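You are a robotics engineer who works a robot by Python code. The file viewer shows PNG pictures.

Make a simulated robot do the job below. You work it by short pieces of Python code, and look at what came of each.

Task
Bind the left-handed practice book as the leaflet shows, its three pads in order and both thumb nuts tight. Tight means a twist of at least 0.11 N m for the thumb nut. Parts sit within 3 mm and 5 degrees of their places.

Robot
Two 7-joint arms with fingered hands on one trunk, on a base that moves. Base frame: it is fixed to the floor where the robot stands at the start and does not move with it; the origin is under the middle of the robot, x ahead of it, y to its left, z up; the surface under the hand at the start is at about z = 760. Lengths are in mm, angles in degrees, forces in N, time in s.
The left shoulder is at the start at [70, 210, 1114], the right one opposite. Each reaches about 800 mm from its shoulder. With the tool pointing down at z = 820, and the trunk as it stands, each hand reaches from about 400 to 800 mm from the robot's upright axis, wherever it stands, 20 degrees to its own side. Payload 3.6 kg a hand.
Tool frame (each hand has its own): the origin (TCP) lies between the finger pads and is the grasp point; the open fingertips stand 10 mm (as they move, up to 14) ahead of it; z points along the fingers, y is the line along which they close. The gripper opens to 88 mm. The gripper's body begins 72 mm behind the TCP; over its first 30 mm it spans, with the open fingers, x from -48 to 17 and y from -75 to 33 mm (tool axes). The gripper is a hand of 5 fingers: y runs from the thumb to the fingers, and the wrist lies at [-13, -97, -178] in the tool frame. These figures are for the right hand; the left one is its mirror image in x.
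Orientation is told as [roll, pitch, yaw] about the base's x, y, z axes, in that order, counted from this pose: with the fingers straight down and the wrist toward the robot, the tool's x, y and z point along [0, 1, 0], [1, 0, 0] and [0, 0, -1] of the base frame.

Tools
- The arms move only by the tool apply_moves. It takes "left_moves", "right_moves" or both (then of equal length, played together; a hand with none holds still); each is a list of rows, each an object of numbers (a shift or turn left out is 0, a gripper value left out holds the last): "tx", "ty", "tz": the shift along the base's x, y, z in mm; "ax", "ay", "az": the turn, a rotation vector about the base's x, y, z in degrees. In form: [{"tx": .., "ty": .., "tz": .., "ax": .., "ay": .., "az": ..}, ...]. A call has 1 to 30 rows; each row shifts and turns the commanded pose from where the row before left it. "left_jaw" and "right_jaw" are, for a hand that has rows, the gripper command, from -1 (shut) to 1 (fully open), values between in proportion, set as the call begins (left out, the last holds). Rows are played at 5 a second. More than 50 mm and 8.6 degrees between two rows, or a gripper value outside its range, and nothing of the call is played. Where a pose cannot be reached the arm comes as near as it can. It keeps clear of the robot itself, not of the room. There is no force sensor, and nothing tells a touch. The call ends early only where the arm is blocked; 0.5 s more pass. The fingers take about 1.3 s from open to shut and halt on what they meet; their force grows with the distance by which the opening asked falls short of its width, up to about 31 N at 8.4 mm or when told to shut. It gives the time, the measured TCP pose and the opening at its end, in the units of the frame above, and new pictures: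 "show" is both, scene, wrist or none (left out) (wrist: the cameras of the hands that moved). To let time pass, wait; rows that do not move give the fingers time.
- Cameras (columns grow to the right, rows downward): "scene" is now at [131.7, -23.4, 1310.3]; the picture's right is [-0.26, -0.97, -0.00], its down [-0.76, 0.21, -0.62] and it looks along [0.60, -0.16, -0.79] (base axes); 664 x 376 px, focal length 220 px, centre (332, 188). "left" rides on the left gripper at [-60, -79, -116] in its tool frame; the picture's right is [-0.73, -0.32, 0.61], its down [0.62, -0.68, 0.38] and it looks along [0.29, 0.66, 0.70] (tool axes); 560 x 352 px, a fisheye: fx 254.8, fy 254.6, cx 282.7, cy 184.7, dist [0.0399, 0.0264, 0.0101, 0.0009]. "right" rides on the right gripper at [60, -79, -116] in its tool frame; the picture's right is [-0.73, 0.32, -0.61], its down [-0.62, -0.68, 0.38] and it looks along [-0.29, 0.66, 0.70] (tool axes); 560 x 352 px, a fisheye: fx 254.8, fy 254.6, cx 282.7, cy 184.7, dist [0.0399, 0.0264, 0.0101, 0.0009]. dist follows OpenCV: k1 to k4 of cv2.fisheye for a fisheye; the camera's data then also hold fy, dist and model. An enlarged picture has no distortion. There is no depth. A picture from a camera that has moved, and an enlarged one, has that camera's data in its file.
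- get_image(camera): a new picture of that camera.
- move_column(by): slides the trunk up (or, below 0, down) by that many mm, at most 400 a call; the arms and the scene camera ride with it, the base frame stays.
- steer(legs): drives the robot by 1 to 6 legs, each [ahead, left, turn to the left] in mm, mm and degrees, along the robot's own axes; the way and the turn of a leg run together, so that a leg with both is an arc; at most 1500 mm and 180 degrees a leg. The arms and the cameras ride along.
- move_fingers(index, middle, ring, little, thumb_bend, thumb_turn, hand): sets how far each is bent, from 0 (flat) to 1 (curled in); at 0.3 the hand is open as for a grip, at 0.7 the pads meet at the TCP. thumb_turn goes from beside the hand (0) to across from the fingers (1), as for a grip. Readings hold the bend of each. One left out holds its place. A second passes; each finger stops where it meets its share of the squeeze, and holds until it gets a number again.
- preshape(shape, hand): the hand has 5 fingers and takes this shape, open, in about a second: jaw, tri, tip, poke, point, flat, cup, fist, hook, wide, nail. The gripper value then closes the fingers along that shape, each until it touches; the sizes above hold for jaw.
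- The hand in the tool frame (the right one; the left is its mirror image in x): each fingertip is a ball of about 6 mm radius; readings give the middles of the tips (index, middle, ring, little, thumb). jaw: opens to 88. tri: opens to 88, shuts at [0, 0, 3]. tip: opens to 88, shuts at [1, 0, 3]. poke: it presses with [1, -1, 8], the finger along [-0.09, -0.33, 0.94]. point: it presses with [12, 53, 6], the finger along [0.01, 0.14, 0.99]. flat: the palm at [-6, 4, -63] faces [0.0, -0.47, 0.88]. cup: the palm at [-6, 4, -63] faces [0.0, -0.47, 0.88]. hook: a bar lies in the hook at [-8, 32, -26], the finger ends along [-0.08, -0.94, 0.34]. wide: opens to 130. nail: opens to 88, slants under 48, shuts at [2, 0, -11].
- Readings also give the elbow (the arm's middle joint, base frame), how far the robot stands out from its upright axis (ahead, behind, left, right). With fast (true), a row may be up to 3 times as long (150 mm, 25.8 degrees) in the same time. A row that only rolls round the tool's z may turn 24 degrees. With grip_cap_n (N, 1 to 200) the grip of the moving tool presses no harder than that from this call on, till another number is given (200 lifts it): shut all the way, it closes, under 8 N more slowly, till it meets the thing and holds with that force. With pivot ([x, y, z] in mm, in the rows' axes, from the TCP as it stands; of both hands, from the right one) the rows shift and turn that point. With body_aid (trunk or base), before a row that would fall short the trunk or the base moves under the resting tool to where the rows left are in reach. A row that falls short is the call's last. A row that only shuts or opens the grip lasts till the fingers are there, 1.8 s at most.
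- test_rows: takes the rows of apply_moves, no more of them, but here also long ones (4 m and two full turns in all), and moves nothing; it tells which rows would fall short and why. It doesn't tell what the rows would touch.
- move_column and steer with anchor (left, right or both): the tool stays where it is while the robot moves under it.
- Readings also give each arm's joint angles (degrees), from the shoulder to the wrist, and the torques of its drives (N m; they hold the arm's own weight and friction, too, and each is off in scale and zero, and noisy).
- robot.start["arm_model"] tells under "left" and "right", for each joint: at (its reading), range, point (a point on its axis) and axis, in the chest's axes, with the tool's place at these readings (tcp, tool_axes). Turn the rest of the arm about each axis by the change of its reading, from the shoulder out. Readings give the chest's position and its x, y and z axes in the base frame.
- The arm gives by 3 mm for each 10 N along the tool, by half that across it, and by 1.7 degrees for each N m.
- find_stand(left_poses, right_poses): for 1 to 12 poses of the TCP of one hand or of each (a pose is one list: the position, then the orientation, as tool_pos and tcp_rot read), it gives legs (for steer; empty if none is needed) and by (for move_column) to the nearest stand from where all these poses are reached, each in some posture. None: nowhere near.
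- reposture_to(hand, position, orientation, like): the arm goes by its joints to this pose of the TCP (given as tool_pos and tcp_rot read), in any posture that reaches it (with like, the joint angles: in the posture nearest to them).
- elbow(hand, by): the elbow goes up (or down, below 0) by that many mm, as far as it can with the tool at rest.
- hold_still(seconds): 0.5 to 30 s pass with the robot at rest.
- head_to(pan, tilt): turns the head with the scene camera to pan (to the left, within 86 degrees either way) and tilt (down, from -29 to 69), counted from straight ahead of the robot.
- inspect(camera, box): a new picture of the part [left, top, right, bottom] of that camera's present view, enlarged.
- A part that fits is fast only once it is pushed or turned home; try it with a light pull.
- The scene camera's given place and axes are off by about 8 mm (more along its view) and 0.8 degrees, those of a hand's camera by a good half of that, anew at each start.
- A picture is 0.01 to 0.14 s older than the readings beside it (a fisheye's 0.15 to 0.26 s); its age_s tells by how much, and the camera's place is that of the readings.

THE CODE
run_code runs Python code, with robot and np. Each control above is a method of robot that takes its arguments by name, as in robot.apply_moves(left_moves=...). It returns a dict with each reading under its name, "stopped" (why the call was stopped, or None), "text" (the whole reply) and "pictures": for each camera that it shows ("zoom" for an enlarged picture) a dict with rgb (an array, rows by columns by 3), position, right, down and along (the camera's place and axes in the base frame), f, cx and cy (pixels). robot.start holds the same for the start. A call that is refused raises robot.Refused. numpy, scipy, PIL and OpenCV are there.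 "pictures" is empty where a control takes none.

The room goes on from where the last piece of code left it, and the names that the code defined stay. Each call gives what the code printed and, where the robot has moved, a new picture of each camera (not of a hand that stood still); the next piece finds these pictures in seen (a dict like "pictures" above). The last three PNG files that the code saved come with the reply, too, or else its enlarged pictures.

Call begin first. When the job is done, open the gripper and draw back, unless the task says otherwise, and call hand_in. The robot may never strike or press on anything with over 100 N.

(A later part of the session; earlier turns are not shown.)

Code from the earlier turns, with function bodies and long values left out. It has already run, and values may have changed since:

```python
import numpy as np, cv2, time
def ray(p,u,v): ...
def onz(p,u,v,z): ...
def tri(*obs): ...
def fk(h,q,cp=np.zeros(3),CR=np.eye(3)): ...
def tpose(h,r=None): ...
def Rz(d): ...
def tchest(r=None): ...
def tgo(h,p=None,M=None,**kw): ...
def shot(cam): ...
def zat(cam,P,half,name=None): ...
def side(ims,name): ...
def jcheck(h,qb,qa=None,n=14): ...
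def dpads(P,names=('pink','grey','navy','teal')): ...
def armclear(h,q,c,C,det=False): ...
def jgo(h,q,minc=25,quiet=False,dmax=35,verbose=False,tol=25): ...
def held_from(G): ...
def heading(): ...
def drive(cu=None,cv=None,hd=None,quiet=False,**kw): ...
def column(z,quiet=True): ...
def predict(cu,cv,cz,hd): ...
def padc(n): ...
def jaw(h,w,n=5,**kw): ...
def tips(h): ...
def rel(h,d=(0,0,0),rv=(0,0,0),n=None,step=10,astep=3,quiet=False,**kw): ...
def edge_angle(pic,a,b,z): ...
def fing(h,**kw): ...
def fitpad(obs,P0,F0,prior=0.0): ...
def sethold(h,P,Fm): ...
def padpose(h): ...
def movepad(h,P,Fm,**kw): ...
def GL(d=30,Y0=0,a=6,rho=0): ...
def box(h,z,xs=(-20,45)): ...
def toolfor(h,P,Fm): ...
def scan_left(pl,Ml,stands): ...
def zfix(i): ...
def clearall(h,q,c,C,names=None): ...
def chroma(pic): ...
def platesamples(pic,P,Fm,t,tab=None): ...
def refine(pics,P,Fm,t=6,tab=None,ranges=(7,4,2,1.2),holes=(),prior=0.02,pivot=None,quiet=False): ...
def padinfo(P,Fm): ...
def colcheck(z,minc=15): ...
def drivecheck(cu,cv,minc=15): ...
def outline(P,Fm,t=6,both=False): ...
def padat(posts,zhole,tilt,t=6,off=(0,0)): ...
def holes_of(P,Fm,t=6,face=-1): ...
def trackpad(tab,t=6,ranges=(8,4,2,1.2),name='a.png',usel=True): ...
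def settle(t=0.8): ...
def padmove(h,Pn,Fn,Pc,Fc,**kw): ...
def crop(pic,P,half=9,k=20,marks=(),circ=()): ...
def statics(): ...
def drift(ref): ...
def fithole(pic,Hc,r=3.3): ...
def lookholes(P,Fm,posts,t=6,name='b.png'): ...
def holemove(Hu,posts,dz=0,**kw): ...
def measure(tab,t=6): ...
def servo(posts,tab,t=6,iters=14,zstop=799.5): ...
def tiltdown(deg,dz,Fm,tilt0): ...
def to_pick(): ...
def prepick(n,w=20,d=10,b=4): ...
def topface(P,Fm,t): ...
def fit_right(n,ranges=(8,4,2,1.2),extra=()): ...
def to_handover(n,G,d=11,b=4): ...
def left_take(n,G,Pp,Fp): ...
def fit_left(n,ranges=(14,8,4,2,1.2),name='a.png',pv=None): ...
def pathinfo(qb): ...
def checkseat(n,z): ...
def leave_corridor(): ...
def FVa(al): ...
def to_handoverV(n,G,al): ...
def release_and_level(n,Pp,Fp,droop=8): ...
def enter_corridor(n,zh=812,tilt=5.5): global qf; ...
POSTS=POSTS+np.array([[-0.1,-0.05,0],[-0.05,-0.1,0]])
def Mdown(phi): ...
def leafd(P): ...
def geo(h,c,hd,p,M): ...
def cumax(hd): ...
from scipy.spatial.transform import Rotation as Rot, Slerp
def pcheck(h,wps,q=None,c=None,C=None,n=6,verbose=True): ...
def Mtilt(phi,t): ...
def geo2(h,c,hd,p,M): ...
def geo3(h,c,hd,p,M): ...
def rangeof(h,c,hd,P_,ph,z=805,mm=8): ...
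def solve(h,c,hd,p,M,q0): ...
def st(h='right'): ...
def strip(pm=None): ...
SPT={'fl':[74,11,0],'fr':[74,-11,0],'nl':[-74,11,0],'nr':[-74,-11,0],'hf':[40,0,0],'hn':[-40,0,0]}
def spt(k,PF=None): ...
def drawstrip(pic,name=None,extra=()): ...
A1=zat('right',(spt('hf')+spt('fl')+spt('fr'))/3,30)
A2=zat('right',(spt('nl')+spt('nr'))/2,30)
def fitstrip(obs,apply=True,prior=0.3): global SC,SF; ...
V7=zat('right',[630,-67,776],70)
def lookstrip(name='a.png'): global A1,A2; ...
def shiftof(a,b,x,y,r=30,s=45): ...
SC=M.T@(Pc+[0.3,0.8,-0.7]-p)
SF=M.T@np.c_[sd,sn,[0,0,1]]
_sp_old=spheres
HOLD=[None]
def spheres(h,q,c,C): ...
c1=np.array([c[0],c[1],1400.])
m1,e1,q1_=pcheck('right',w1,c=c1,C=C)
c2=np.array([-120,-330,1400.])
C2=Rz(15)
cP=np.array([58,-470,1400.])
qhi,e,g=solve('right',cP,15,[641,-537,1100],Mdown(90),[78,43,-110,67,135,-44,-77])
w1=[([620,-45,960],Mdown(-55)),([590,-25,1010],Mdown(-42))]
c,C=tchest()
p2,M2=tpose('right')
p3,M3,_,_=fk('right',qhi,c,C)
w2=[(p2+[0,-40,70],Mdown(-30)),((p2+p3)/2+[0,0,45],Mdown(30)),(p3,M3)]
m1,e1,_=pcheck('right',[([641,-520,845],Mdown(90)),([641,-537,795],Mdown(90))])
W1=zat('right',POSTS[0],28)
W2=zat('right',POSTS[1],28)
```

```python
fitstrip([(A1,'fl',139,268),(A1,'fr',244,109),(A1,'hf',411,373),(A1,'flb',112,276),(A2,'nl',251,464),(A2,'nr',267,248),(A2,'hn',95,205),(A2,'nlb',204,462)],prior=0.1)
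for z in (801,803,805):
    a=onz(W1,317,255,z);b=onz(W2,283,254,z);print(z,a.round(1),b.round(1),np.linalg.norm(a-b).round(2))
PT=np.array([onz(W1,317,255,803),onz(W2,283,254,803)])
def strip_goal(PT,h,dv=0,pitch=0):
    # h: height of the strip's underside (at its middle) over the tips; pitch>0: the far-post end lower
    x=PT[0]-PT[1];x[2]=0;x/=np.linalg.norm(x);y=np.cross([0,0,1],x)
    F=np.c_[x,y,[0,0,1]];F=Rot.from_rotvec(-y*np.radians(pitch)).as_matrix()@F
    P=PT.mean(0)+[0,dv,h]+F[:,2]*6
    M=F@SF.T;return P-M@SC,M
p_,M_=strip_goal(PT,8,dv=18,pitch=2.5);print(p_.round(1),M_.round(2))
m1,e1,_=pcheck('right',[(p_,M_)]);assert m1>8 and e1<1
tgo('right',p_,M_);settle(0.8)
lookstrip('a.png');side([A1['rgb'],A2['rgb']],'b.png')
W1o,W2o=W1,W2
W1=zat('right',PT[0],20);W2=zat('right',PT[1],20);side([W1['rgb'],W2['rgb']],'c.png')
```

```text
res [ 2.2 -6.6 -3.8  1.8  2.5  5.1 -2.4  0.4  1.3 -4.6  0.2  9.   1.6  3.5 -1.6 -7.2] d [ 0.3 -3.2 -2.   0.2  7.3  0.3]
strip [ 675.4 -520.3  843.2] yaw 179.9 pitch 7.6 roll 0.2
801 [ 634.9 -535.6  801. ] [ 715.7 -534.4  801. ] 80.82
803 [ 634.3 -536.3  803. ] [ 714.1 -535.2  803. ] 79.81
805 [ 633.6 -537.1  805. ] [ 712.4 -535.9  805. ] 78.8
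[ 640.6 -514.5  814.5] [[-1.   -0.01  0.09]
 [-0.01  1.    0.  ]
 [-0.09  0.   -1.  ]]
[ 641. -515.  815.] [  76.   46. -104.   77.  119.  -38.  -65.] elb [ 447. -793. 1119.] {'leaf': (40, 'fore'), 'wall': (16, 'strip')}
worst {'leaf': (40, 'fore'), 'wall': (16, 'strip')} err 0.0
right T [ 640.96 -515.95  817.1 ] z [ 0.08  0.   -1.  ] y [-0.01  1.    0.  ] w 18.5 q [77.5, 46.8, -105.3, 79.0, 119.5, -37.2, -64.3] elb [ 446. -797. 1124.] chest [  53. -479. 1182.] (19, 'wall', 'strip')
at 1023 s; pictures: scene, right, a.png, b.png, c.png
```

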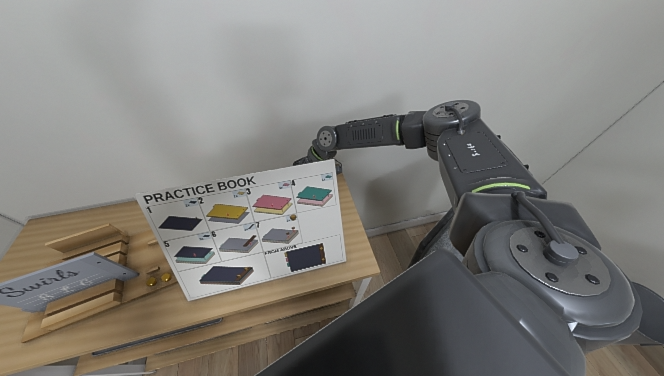

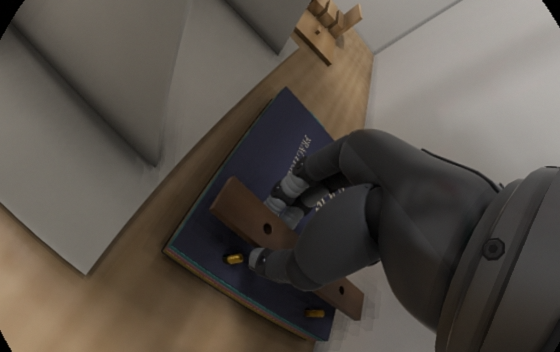

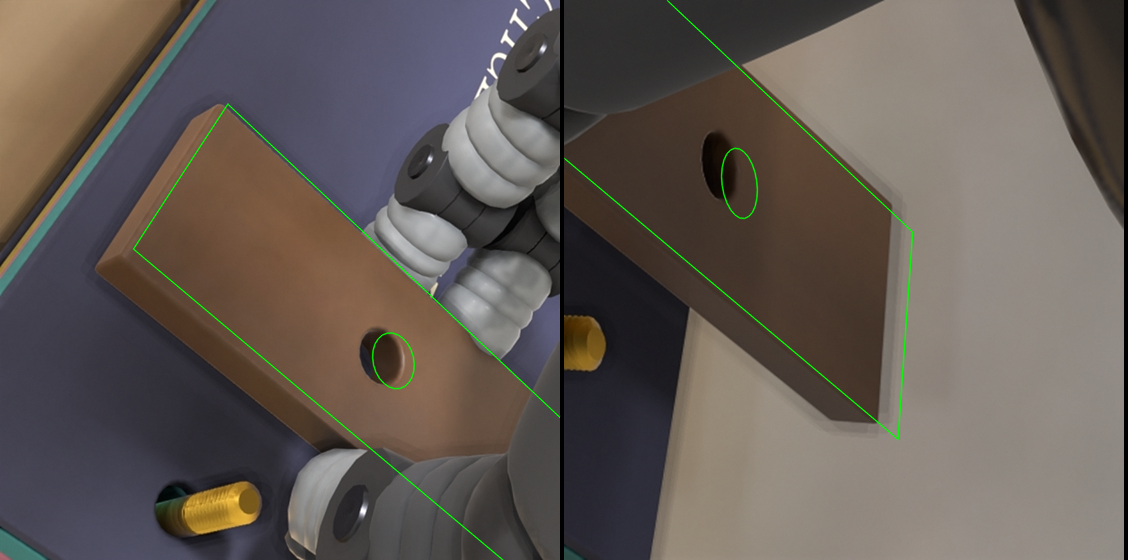

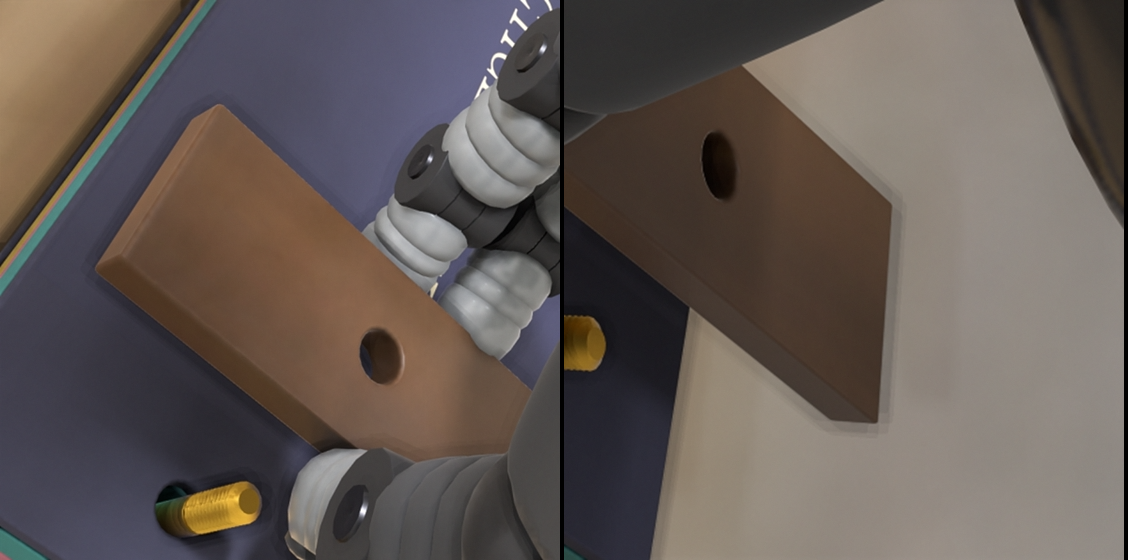

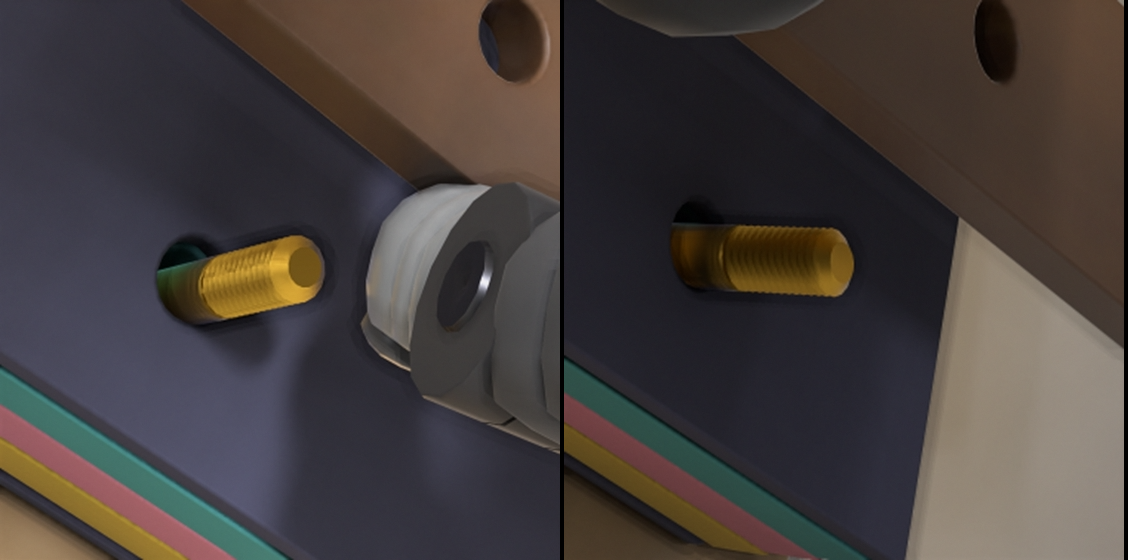

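```python
def setdims(W,t,L=148):
    SPT.update({'fl':[L/2,W/2,0],'fr':[L/2,-W/2,0],'nl':[-L/2,W/2,0],'nr':[-L/2,-W/2,0],'flb':[L/2,W/2,-t],'nlb':[-L/2,W/2,-t]})
obs=[(A1,'fl',121,261),(A1,'fr',221,104),(A1,'hf',383,356),(A1,'flb',96,269),(A2,'nl',315,421),(A2,'nr',328,206),(A2,'hn',156,165),(A2,'nlb',270,419)]
for W,t in ((22,6),(22,5),(22.5,5.5),(23,6),(24,6)):
    setdims(W,t);print(W,t);fitstrip(obs,apply=False,prior=0.05)
print('flat view thickness',[ (onz(V7,672-564,142,z)-onz(V7,684-564,132,776)).round(1) for z in (769,770,771)])
print(tri((W1,305,268),(W1o,317,255)),tri((W2,278,262),(W2o,283,254)))
for z in (801,803):
    a=onz(W1,305,268,z);b=onz(W2,278,262,z);print(z,a.round(1),b.round(1),np.linalg.norm(a-b).round(2))
```

```text
22 6
res [ 3.5 -6.6 -4.8  2.9  1.5  4.8 -2.6 -0.4  1.5 -3.8  0.7  6.6  3.7  3.8 -3.9 -5.9] d [-0.5  0.5 -1.4 -0.6  0.5  1.1]
strip [ 674.3 -518.7  818.3] yaw -177.9 pitch 3.1 roll 0.7
22 5
res [ 1.2 -5.1 -4.8  1.5  1.6  5.9  0.1 -1.9 -1.9 -3.8 -0.1  6.1  2.9  4.6  0.9 -6.1] d [-0.9  0.1 -0.9  0.3  0.9  1.2]
strip [ 673.9 -519.2  818.8] yaw -177.7 pitch 3.5 roll -0.2
22.5 5.5
res [ 2.1 -5.  -3.6  1.6  0.9  4.3 -1.1 -0.3 -0.2 -2.3  0.6  4.   2.5  2.9 -1.4 -4.3] d [-0.4  0.8 -1.7 -0.2  0.4  1. ]
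strip [ 674.4 -518.5  818. ] yaw -178.0 pitch 3.0 roll 0.3
23 6
res [ 3.  -5.  -2.3  1.8  0.2  2.7 -2.2  1.4  1.4 -0.8  1.2  1.9  2.1  1.1 -3.7 -2.5] d [ 0.1  1.5 -2.6 -0.7 -0.1  0.7]
strip [ 674.9 -517.8  817.1] yaw -178.3 pitch 2.6 roll 0.9
24 6
res [ 2.5 -3.5  0.1  0.9 -1.   0.7 -1.8  3.1  1.2  2.2  1.7 -2.6  0.5 -1.6 -3.4  0.9] d [ 0.8  2.4 -3.8 -0.9 -0.7  0.3]
strip [ 675.6 -516.8  815.9] yaw -178.7 pitch 2.0 roll 1.1
flat view thickness [array([-0.6,  0.5, -7. ]), array([-0.6,  0.9, -6. ]), array([-0.7,  1.4, -5. ])]
(array([ 632.59, -538.37,  808.39]), [0.09, 0.09]) (array([ 710.71, -536.67,  807.07]), [0.03, 0.03])
801 [ 636.3 -535.   801. ] [ 717.6 -533.8  801. ] 81.32
803 [ 635.3 -536.   803. ] [ 715.3 -534.7  803. ] 80.04
at 1023 s; pictures: none, as the robot has not moved
```

```python
setdims(23.2,6);fitstrip(obs,prior=0.05)
PT=np.array([onz(W1,305,268,803),onz(W2,278,262,803)]);Wref=(W1,W2)
BK1=zat('right',[602,-549,780],22)
p_,M_=strip_goal(PT,5,dv=0,pitch=-2.5);print(p_.round(1),M_.round(2))
m1,e1,_=pcheck('right',[(p_,M_),(p_-[0,0,18],M_)]);assert m1>5 and e1<1
tgo('right',p_+[0,8,2],M_);tgo('right',p_,M_);settle(0.7)
def look2():
    global W1,W2,BK2
    W1=zat('right',PT[0]+[0,0,0],24);W2=zat('right',PT[1]+[0,0,0],24)
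    side([W1['rgb'],W2['rgb']],'b.png')
    ex=[PT[0],PT[1],PT[0]-[0,0,17],PT[1]-[0,0,17]]
    side([drawstrip(W1,extra=ex),drawstrip(W2,extra=ex)],'a.png')
look2();BK2=zat('right',[602,-549,780],22);side([BK1['rgb'],BK2['rgb']],'c.png');print(spt('hf').round(1),spt('hn').round(1))
```

```text
res [ 2.9 -4.7 -1.8  1.6 -0.   2.3 -2.1  1.7  1.3 -0.2  1.3  1.   1.8  0.6 -3.6 -1.8] d [ 0.3  1.7 -2.8 -0.8 -0.2  0.6]
strip [ 675.1 -517.6  816.9] yaw -178.4 pitch 2.4 roll 0.9
[ 641.1 -533.5  811.5] [[-0.99 -0.    0.17]
 [ 0.    1.    0.02]
 [-0.17  0.02 -0.99]]
[ 641. -533.  812.] [  76.   50. -105.   82.  118.  -32.  -67.] elb [ 436. -813. 1122.] {'leaf': (47, 'fore'), 'wall': (15, 'strip')}
[ 641. -533.  794.] [  73.   49. -104.   80.  119.  -31.  -70.] elb [ 437. -808. 1111.] {'leaf': (50, 'fore'), 'wall': (15, 'strip')}
worst {'leaf': (40, 'fore'), 'wall': (15, 'strip')} err 0.0
right T [ 639.79 -523.62  811.1 ] z [ 0.17  0.01 -0.98] y [-0.01  1.    0.01] w 19.2 q [76.9, 49.6, -106.3, 83.3, 115.3, -30.7, -63.8] elb [ 440. -812. 1124.] chest [  52. -480. 1182.] (19, 'wall', 'strip')
right T [ 640.88 -534.17  812.  ] z [ 0.17  0.03 -0.99] y [-0.01  1.    0.02] w 19.2 q [75.7, 50.9, -104.4, 82.7, 117.3, -32.2, -66.7] elb [ 435. -816. 1121.] chest [  52. -480. 1182.] (17, 'wall', 'strip')
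[ 634.9 -536.7  812.5] [ 714.8 -535.2  815.7]
at 1025 s; pictures: scene, right, b.png, a.png, c.png
```

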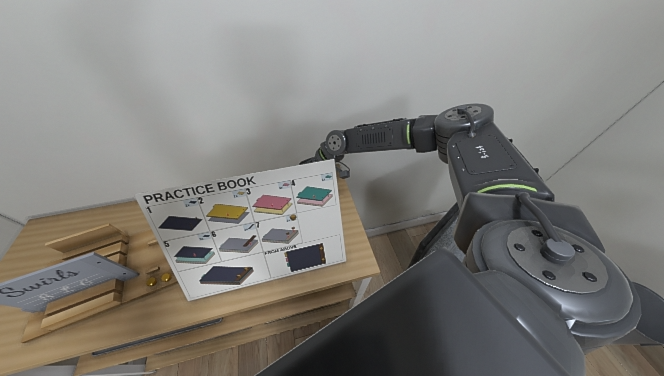

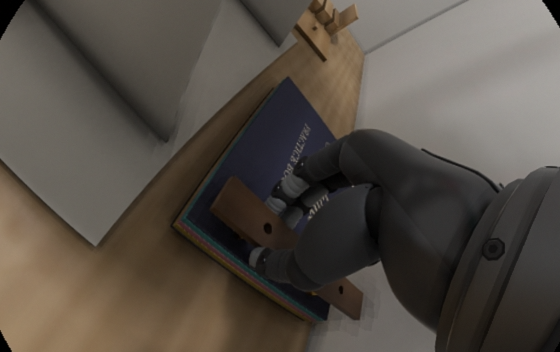

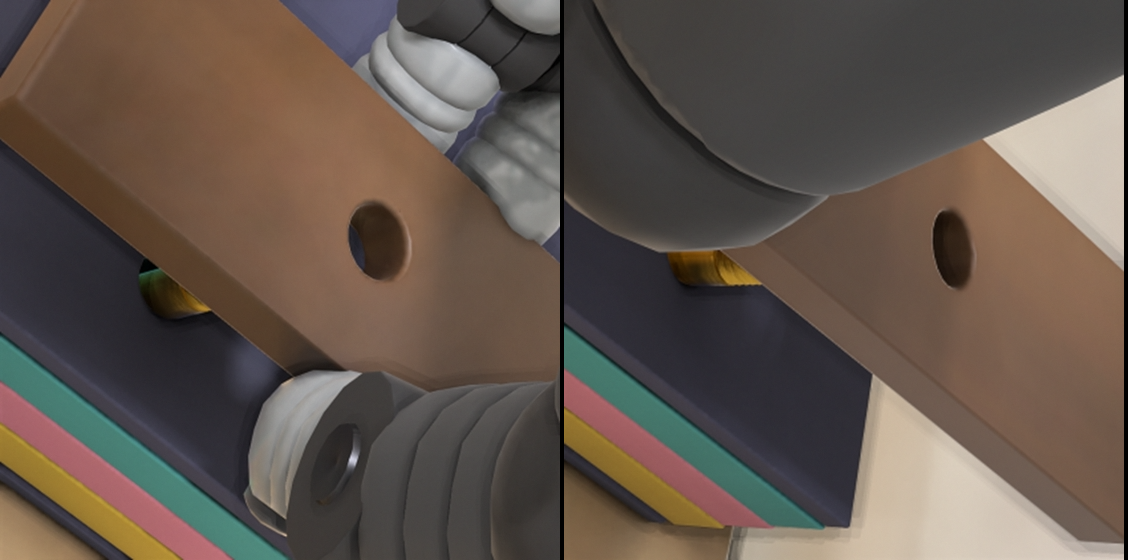

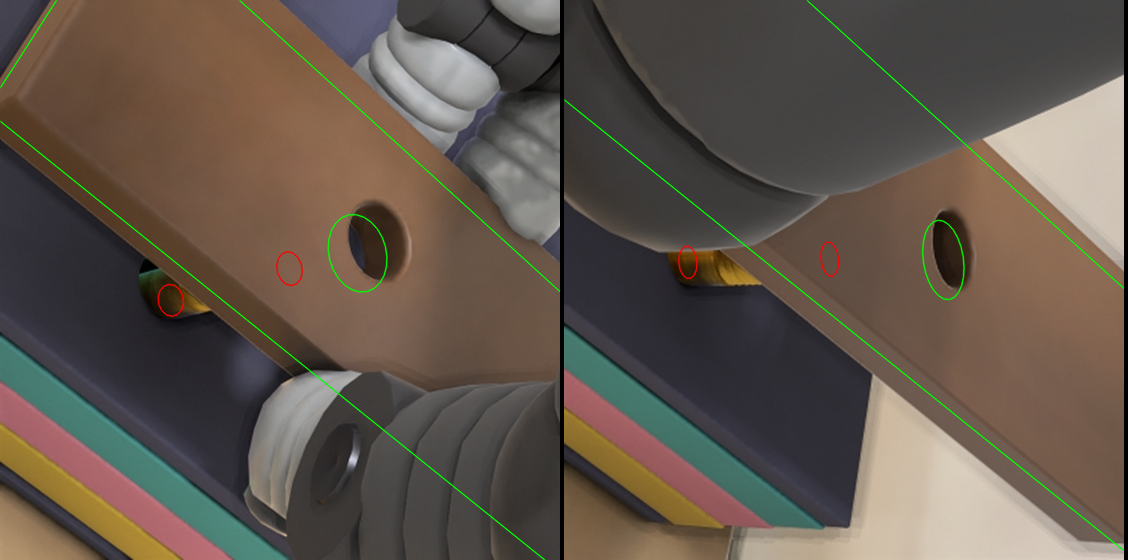

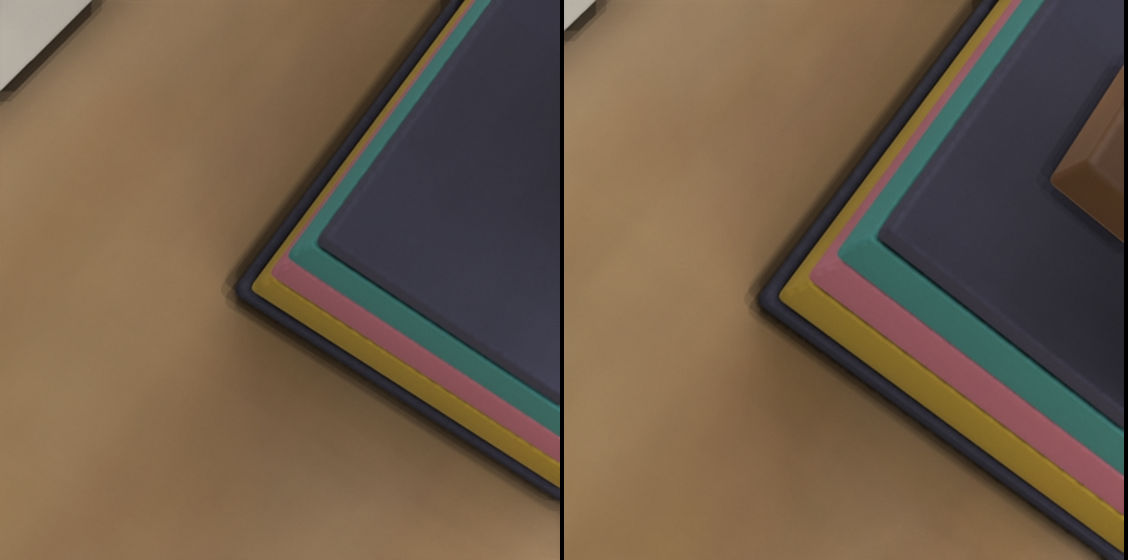

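```python
p,M=tpose('right');pc=shot('right')
print(M.T@(np.array(pc['position'])-p),M.T@np.array(pc['along']),M.T@np.array(pc['right']))
print(M.T@(np.array(W1['position'])-p),W1['position'],A1['position'])
# depth-preserving transfer of the holes
Ph=[]
for k,(Wp,u,v) in (('hf',(W1,380,240)),('hn',(W2,953-564,249))):
    dist=np.linalg.norm(spt(k)-W1['position']);r_=ray(Wp,u,v);r_=np.array(r_[-1]) if isinstance(r_,tuple) else np.array(r_)
    r_/=np.linalg.norm(r_);Ph.append(np.array(Wp['position'])+r_*dist);print(k,Ph[-1].round(1),spt(k).round(1))
print('corner ref',onz(BK1,327,243,786).round(1),'now',onz(BK2,888-564,236,786).round(1))
print('far corner ref',onz(W2o,929-564,477,786).round(1),'now',onz(W2,849-564,526,786).round(1))
print('PT',PT.round(1))
print('cover hole ref',onz(Wref[0],186,280,786).round(1),'now',onz(W1,168,286,786).round(1))
lookstrip('a.png');side([A1['rgb'],A2['rgb']],'b.png')
```

```text
[  57.4   -75.83 -117.13] [-0.3   0.66  0.69] [-0.73  0.31 -0.61]
[  57.4   -75.83 -117.13] [ 565.35 -612.96  915.97] [ 573.78 -594.14  928.23]
hf [ 635.5 -535.2  814. ] [ 634.9 -536.7  812.5]
hn [ 714.9 -534.3  816.6] [ 714.8 -535.2  815.7]
corner ref [ 601.4 -548.4  786. ] now [ 600.4 -548.7  786. ]
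far corner ref [ 748.6 -546.2  786. ] now [ 749.1 -545.7  786. ]
PT [[ 635.3 -536.   803. ]
 [ 715.3 -534.7  803. ]]
cover hole ref [ 634.4 -535.   786. ] now [ 634.4 -535.   786. ]
at 1025 s; pictures: a.png, b.png
```

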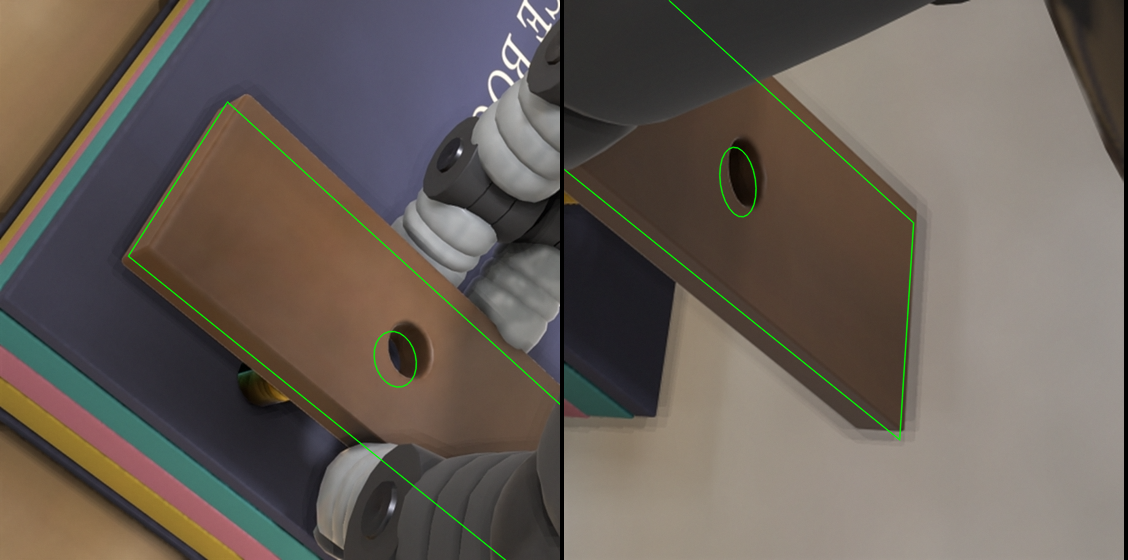

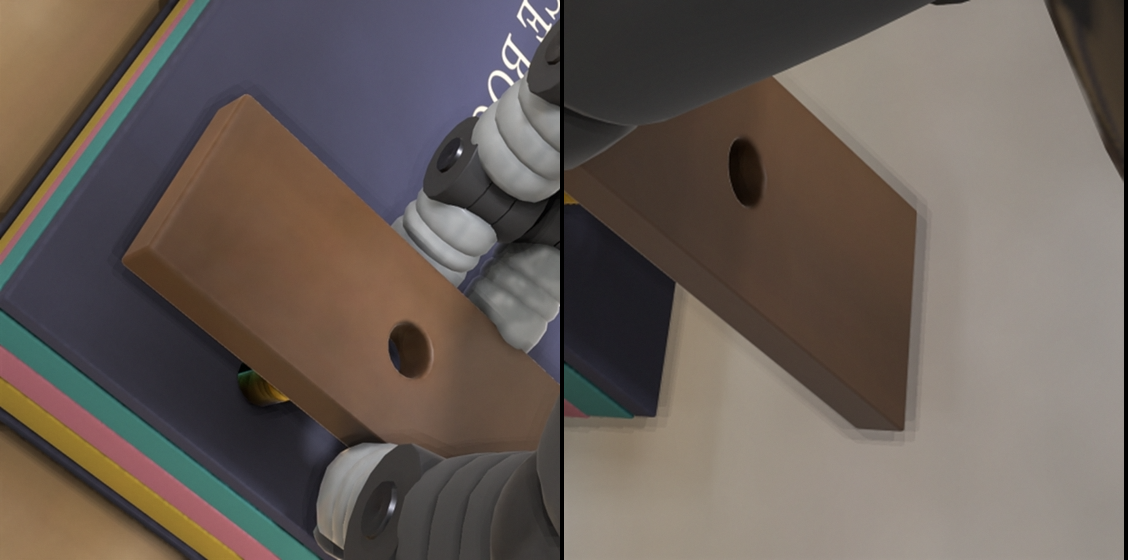

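```python
fitstrip([(A1,'fl',150,251),(A1,'fr',246,95),(A1,'hf',411,349),(A1,'flb',123,260),(A2,'nl',904-564,429),(A2,'nr',917-564,210),(A2,'hn',747-564,172),(A2,'nlb',860-564,427)],prior=0.05)
print(spt('hf').round(1),spt('hn').round(1));st()
rel('right',[0,-0.6,-8.5],n=5,quiet=True);settle(0.6);st()
look2();print(spt('hf').round(1),spt('hn').round(1))
```

```text
res [ 1.7 -4.1 -0.1  0.7  0.4  2.5 -2.5  2.1  2.8 -1.2  0.5  3.4  0.8 -0.7 -3.5 -2. ] d [ 1.1  1.7  0.6 -0.8  0.4 -0.1]
strip [ 676.  -534.3  814.7] yaw -179.0 pitch -1.8 roll 0.4
[ 636.  -535.   813.5] [ 716.  -533.6  816. ]
[ 640.9 -534.2  811.8] tq [12.4  1.9  5.7  0.6  0.1  0.3  0. ] tips [[7.5, 14.5, 3.4], [-1.0, -16.8, 2.1]]
[ 642.7 -535.   806.6] tq [10.1  2.4  3.8  0.3 -0.1 -0.  -0. ] tips [[7.5, 14.5, 3.4], [-1.0, -16.8, 2.1]]
[ 637.9 -535.8  808.3] [ 717.8 -534.6  810.8]
at 1027 s; pictures: scene, right, b.png, a.png
```

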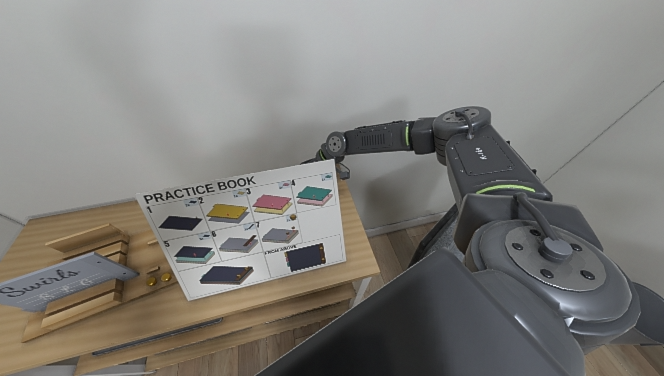

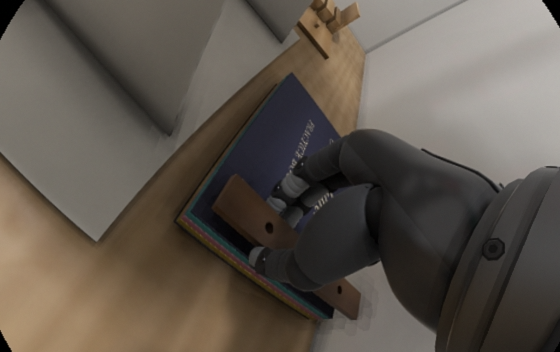

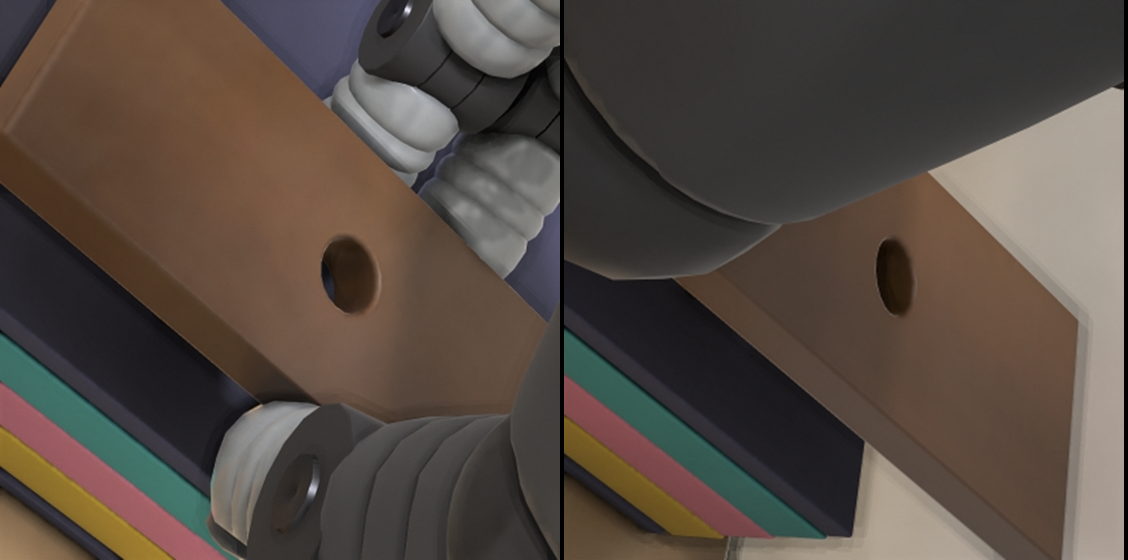

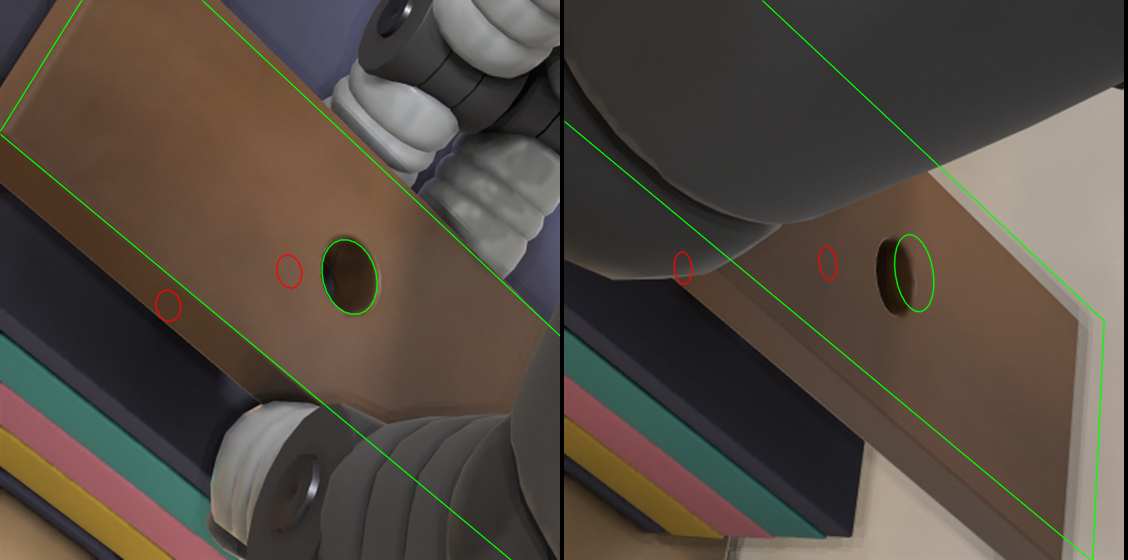

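```python
rel('right',[-1.5,0,4],n=2,quiet=True);settle(0.6);st()
lookstrip('a.png');side([A1['rgb'],A2['rgb']],'b.png');BK2=zat('right',[602,-549,780],22);W2=zat('right',[745,-546,786],22);side([BK2['rgb'],W2['rgb']],'c.png')
```

```text
[ 640.8 -534.3  807.4] tq [12.2  2.2  5.8  0.6  0.1  0.2 -0. ] tips [[7.5, 14.5, 3.4], [0.3, -16.7, 2.3]]
at 1029 s; pictures: scene, a.png, b.png, c.png
```

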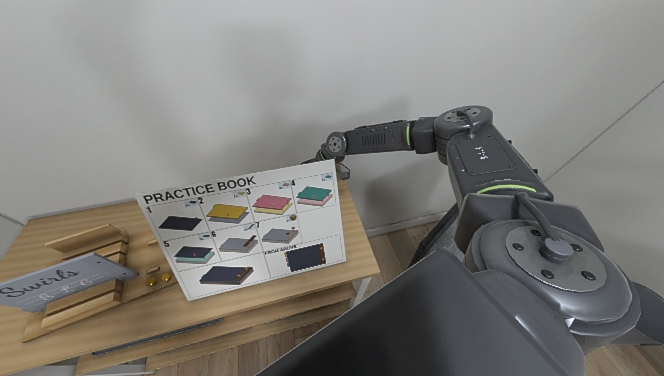

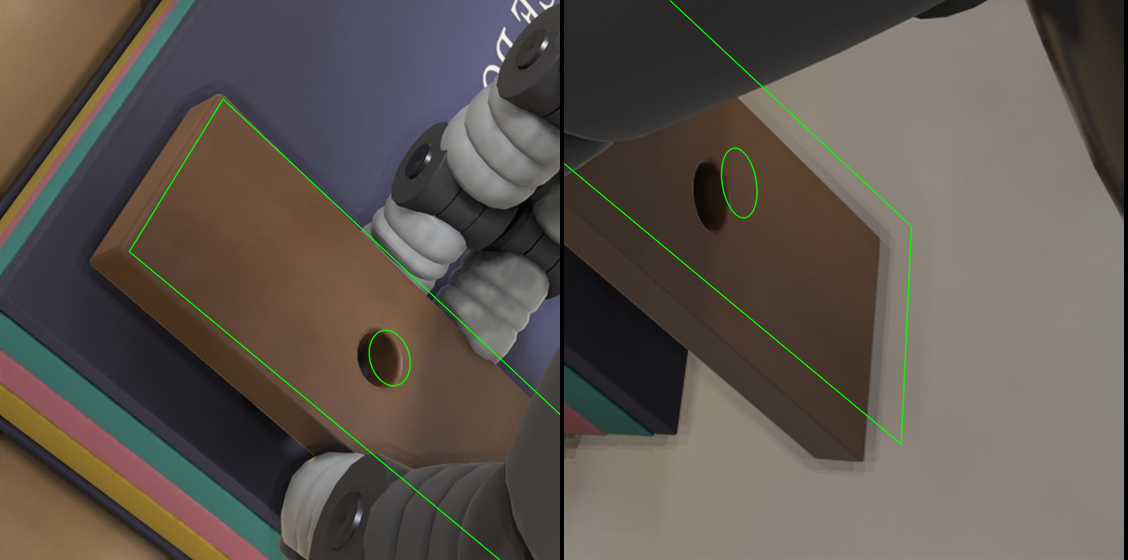

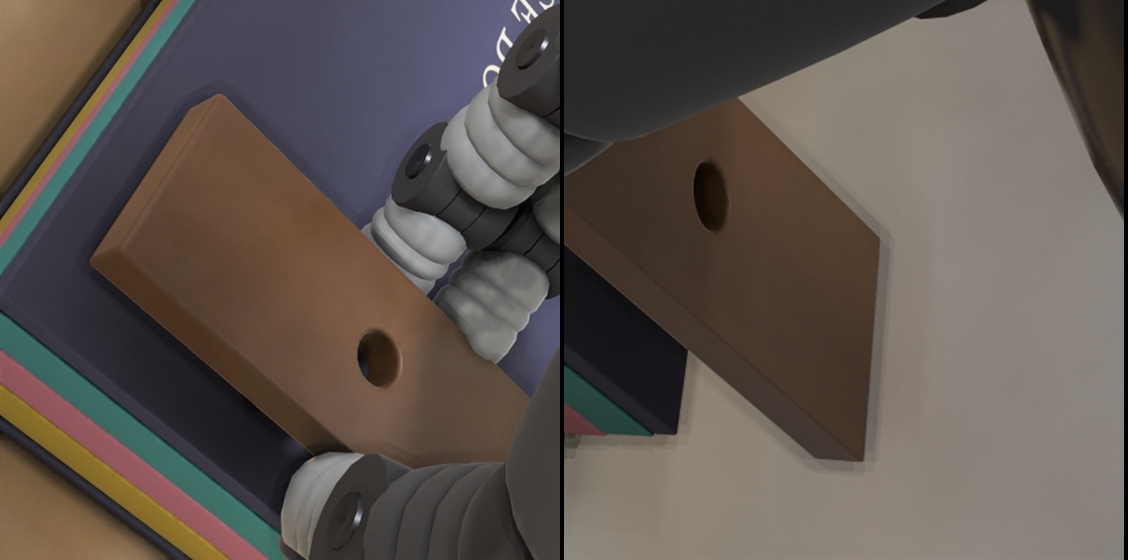

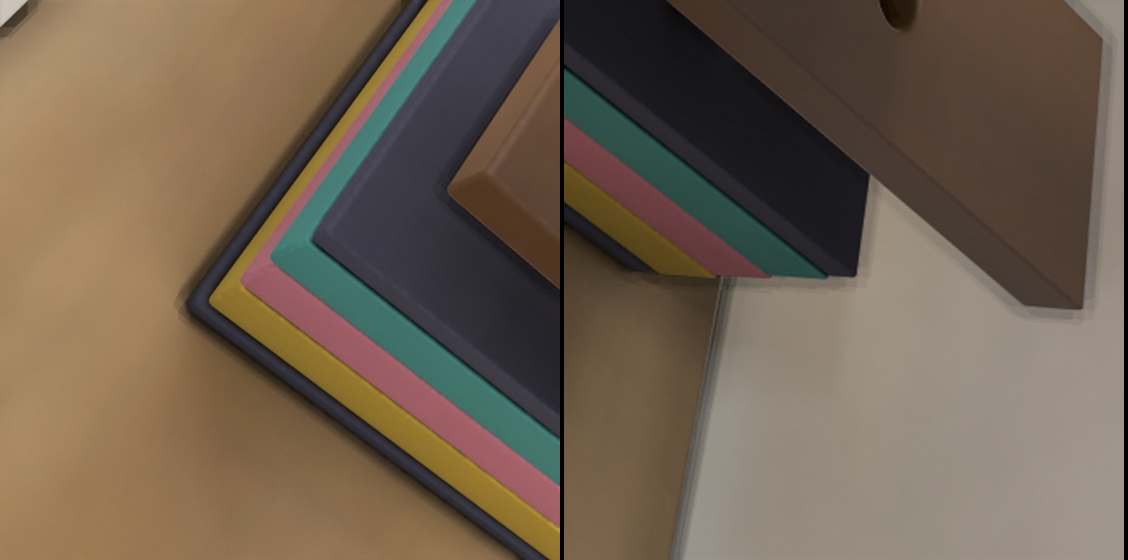

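```python
fitstrip([(A1,'fl',118,254),(A1,'fr',221,94),(A1,'hf',381,357),(A1,'flb',90,262),(A2,'nl',864-564,460),(A2,'nr',880-564,237),(A2,'hn',712-564,196),(A2,'nlb',817-564,457)],prior=0.05)
def posts_from(pa,ua,pb,ub):
    for z in (785,786,787):
        a=onz(pa,*ua,z);b=onz(pb,*ub,z);print(z,a.round(1),b.round(1),np.linalg.norm(a-b).round(1))
    a=onz(pa,*ua,786);b=onz(pb,*ub,786)
    return np.array([a+[33.9,12.4,17],b+[-34.5,11.0,17]])
PN_=posts_from(BK2,(325,240),W2,(292,275));print(PN_.round(1))
P,F=strip();print((spt('hf')-6*F[:,2]).round(1),(spt('hn')-6*F[:,2]).round(1))
```

```text
res [ 2.9 -4.6 -1.7  0.6  0.2  3.8 -2.4  1.5  1.6 -1.2  1.1  3.3  1.1 -0.  -3.  -2.5] d [-1.2 -1.8 -0.8  0.6  1.8 -0.3]
strip [ 674.8 -536.1  809.5] yaw -179.2 pitch -0.1 roll -0.3
785 [ 600.8 -548.2  785. ] [ 750.6 -545.   785. ] 149.8
786 [ 600.5 -548.7  786. ] [ 749.1 -545.5  786. ] 148.6
787 [ 600.2 -549.3  787. ] [ 747.7 -546.1  787. ] 147.5
[[ 634.4 -536.3  803. ]
 [ 714.6 -534.5  803. ]]
[ 634.8 -536.6  803.5] [ 714.8 -535.5  803.6]
at 1029 s; pictures: none, as the robot has not moved
```

```python
p0=tpose('right')[0].copy();tg=p0+[-0.3,0.4,0]
rel('right',[-1,0.3,-3],n=1,quiet=True);settle(0.5);st()
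for i in range(2):
    p=tpose('right')[0];e=np.clip(tg-p,-1.2,1.2)*0.8
    rel('right',[e[0]-0.4*(i==0),e[1],-2.5],n=1,quiet=True);settle(0.5);st()
look2()
```

```text
[ 638.6 -534.2  804.8] tq [12.2  2.4  5.7  0.7  0.1  0.2 -0. ] tips [[7.5, 14.5, 3.4], [0.3, -16.7, 2.3]]
[ 642.  -533.5  803.2] tq [12.4  2.2  5.7  0.8  0.1  0.2 -0. ] tips [[7.5, 14.5, 3.4], [0.3, -16.7, 2.3]]
[ 640.6 -534.2  800.1] tq [12.5  2.3  5.7  0.7  0.1  0.2 -0. ] tips [[7.5, 14.5, 3.4], [0.3, -16.7, 2.3]]
at 1032 s; pictures: scene, right, b.png, a.png
```

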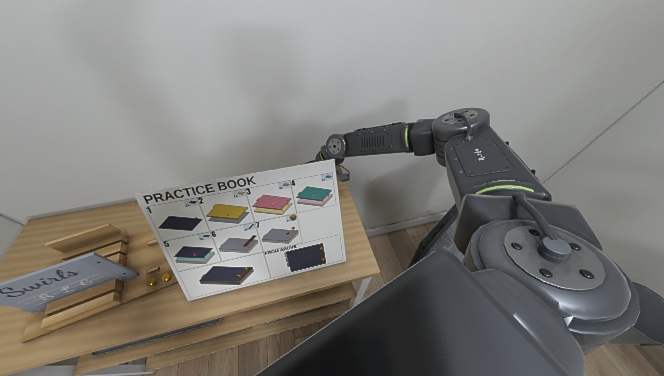

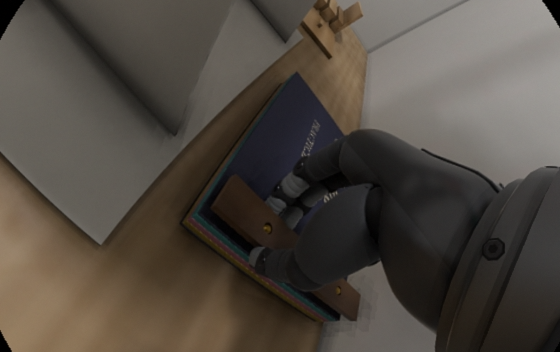

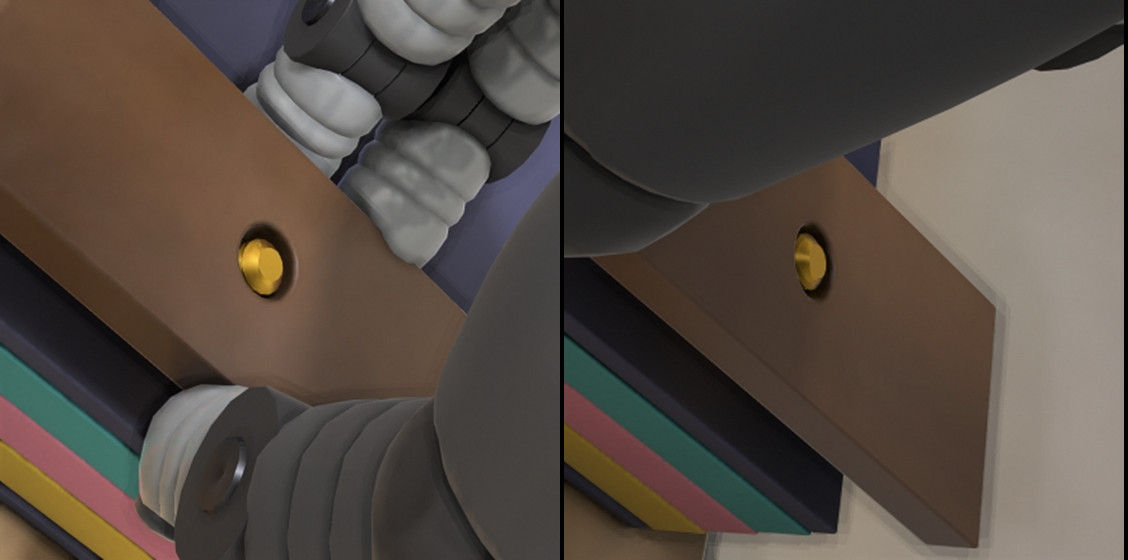

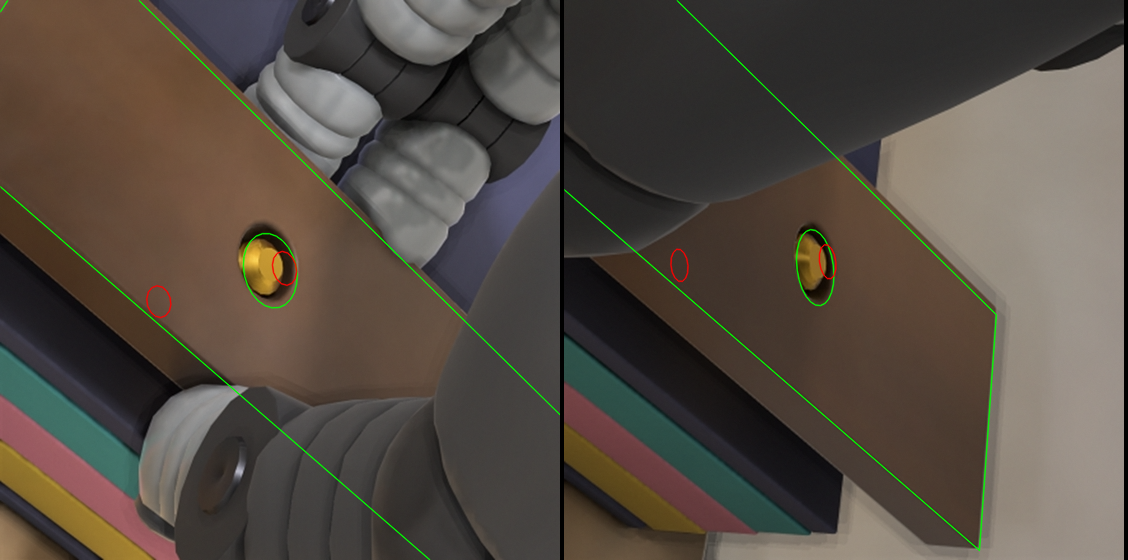

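```python
rel('right',[0,0,-3],n=2,quiet=True);settle(0.5);st()
jaw('right',25,n=4);jaw('right',36,n=4);HOLD[0]=None
rel('right',[0,0,35],step=8,quiet=True)
tgo('right',[641,-517,845],Mdown(90));settle(0.7)
W1=zat('right',PT[0]-[0,0,8],32);W2=zat('right',PT[1]-[0,0,8],32);side([W1['rgb'],W2['rgb']],'a.png')
```

```text
[ 638.6 -533.8  797.9] tq [11.1  2.6  4.8  0.6  0.   0.  -0. ] tips [[7.5, 14.5, 3.4], [0.3, -16.7, 2.3]]
right width 23.2 [[6.7, 15.9, 3.4], [-7.4, 18.0, 3.3], [-20.5, -4.4, -54.8], [-31.0, -5.7, -58.7], [-0.2, -19.2, 2.7]]
right width 35.8 [[7.8, 25.6, 3.0], [-6.9, 24.1, 3.2], [-19.9, -6.7, -47.1], [-30.5, -7.4, -52.1], [-0.1, -24.0, 3.1]]
right T [ 638.87 -516.88  847.1 ] z [-0.   -0.01 -1.  ] y [ 0.01  1.   -0.01] w 35.5 q [80.8, 46.9, -104.5, 78.3, 122.1, -43.9, -61.1] elb [ 448. -797. 1138.] chest [  53. -481. 1181.] (37, 'leaf', 'cam')
at 1040 s; pictures: scene, right, a.png
```

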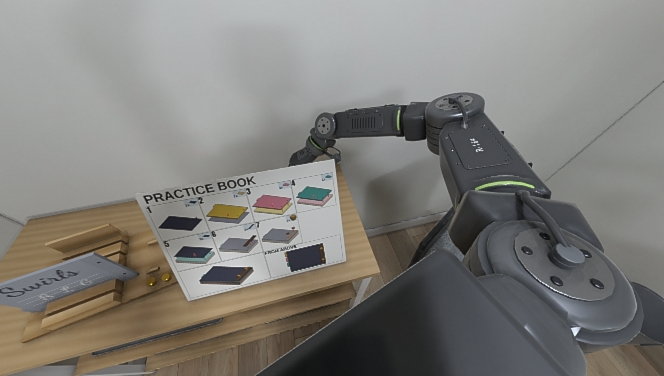

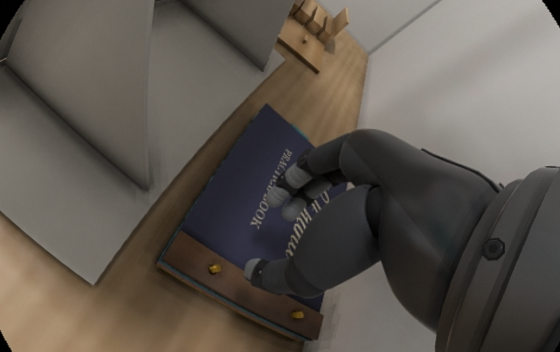

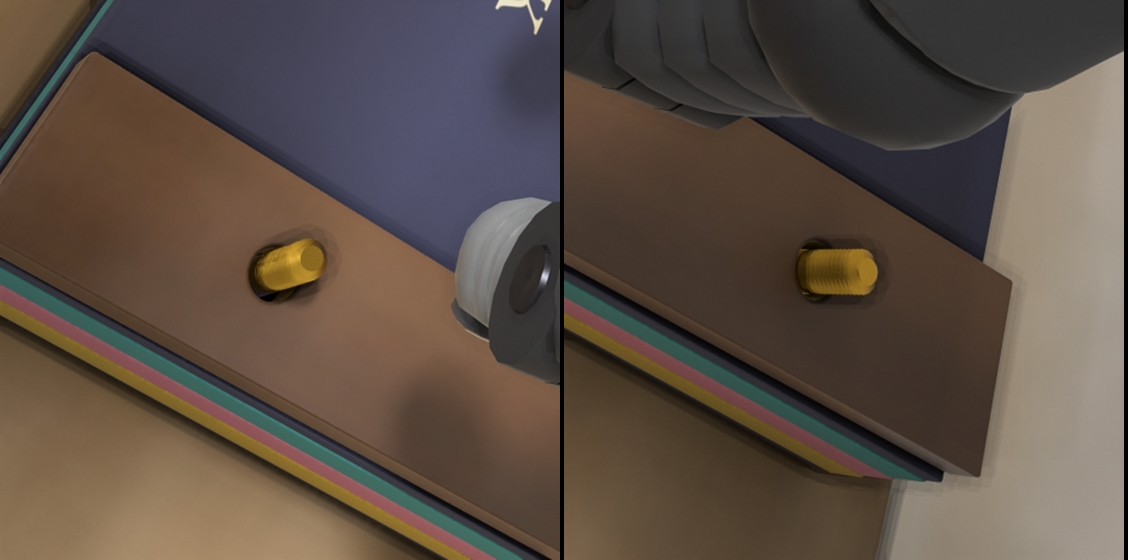

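```python
print(onz(W1,312,259,803).round(1),onz(W2,868-564,272,803).round(1),'holes',onz(W1,274,273,792).round(1),onz(W2,814-564,271,792).round(1))
NUT=[np.array([452.4,-74.8,785.5]),np.array([454.4,-109.9,785.5])]
for c_ in ((0,-100,1300),(-40,-100,1300),(0,-150,1300),(30,-100,1350)):
    for N_,f in ((NUT[1],-25),(NUT[0],-25)):
        o=[]
        for z in (784,900):
            q,e,g=solve('right',c_,15,[N_[0],N_[1],z],Mdown(f),[70,10,-125,80,40,-65,130]);o.append((q.round().tolist(),g['m'],{k:v for k,v in clearall('right',q,np.array(c_,float),Rz(15)).items() if v[0]<50}))
        print(c_,f,o)
```

```text
[ 633.9 -538.4  803. ] [ 714. -537.  803.] holes [ 634.  -538.6  792. ] [ 714.6 -536.8  792. ]
(0, -100, 1300) -25 [([63.0, 21.0, -122.0, 90.0, 29.0, -79.0, 141.0], 15, {'leaf': (11, 'hand'), 'pads': (45, 'cam')}), ([92.0, 16.0, -138.0, 111.0, 48.0, -77.0, 153.0], 8, {'leaf': (6, 'fing')})]
(0, -100, 1300) -25 [([64.0, 14.0, -123.0, 85.0, 33.0, -79.0, 141.0], 12, {'leaf': (46, 'hand'), 'pads': (26, 'hand')}), ([92.0, 10.0, -137.0, 106.0, 53.0, -77.0, 153.0], 8, {'leaf': (41, 'fing'), 'pads': (35, 'fing')})]
(-40, -100, 1300) -25 [([52.0, 25.0, -102.0, 83.0, 20.0, -79.0, 124.0], 16, {'leaf': (11, 'hand'), 'pads': (45, 'cam')}), ([92.0, 18.0, -137.0, 104.0, 49.0, -73.0, 146.0], 11, {'leaf': (6, 'fing')})]
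(-40, -100, 1300) -25 [([69.0, 10.0, -131.0, 78.0, 40.0, -70.0, 141.0], 15, {'leaf': (46, 'hand'), 'pads': (26, 'hand')}), ([91.0, 12.0, -136.0, 100.0, 53.0, -73.0, 146.0], 11, {'leaf': (41, 'fing'), 'pads': (35, 'fing')})]
(0, -150, 1300) -25 [([70.0, 7.0, -134.0, 83.0, 42.0, -73.0, 148.0], 12, {'leaf': (11, 'hand'), 'pads': (45, 'cam')}), ([92.0, 8.0, -136.0, 104.0, 55.0, -76.0, 152.0], 8, {'leaf': (6, 'fing')})]
(0, -150, 1300) -25 [([70.0, 0.0, -134.0, 77.0, 46.0, -73.0, 146.0], 12, {'leaf': (46, 'hand'), 'pads': (26, 'hand')}), ([93.0, -1.0, -138.0, 98.0, 62.0, -73.0, 153.0], 8, {'leaf': (41, 'fing'), 'pads': (35, 'fing')})]
(30, -100, 1350) -25 [([50.0, 20.0, -115.0, 83.0, 19.0, -79.0, 139.0], 18, {'leaf': (11, 'hand'), 'pads': (45, 'cam')}), ([83.0, 14.0, -139.0, 107.0, 43.0, -79.0, 158.0], 7, {'leaf': (6, 'fing')})]
(30, -100, 1350) -25 [([52.0, 13.0, -117.0, 78.0, 23.0, -79.0, 140.0], 15, {'leaf': (46, 'hand'), 'pads': (26, 'hand')}), ([85.0, 5.0, -141.0, 103.0, 49.0, -76.0, 160.0], 6, {'leaf': (41, 'fing'), 'pads': (35, 'fing')})]
at 1040 s; pictures: none, as the robot has not moved
```

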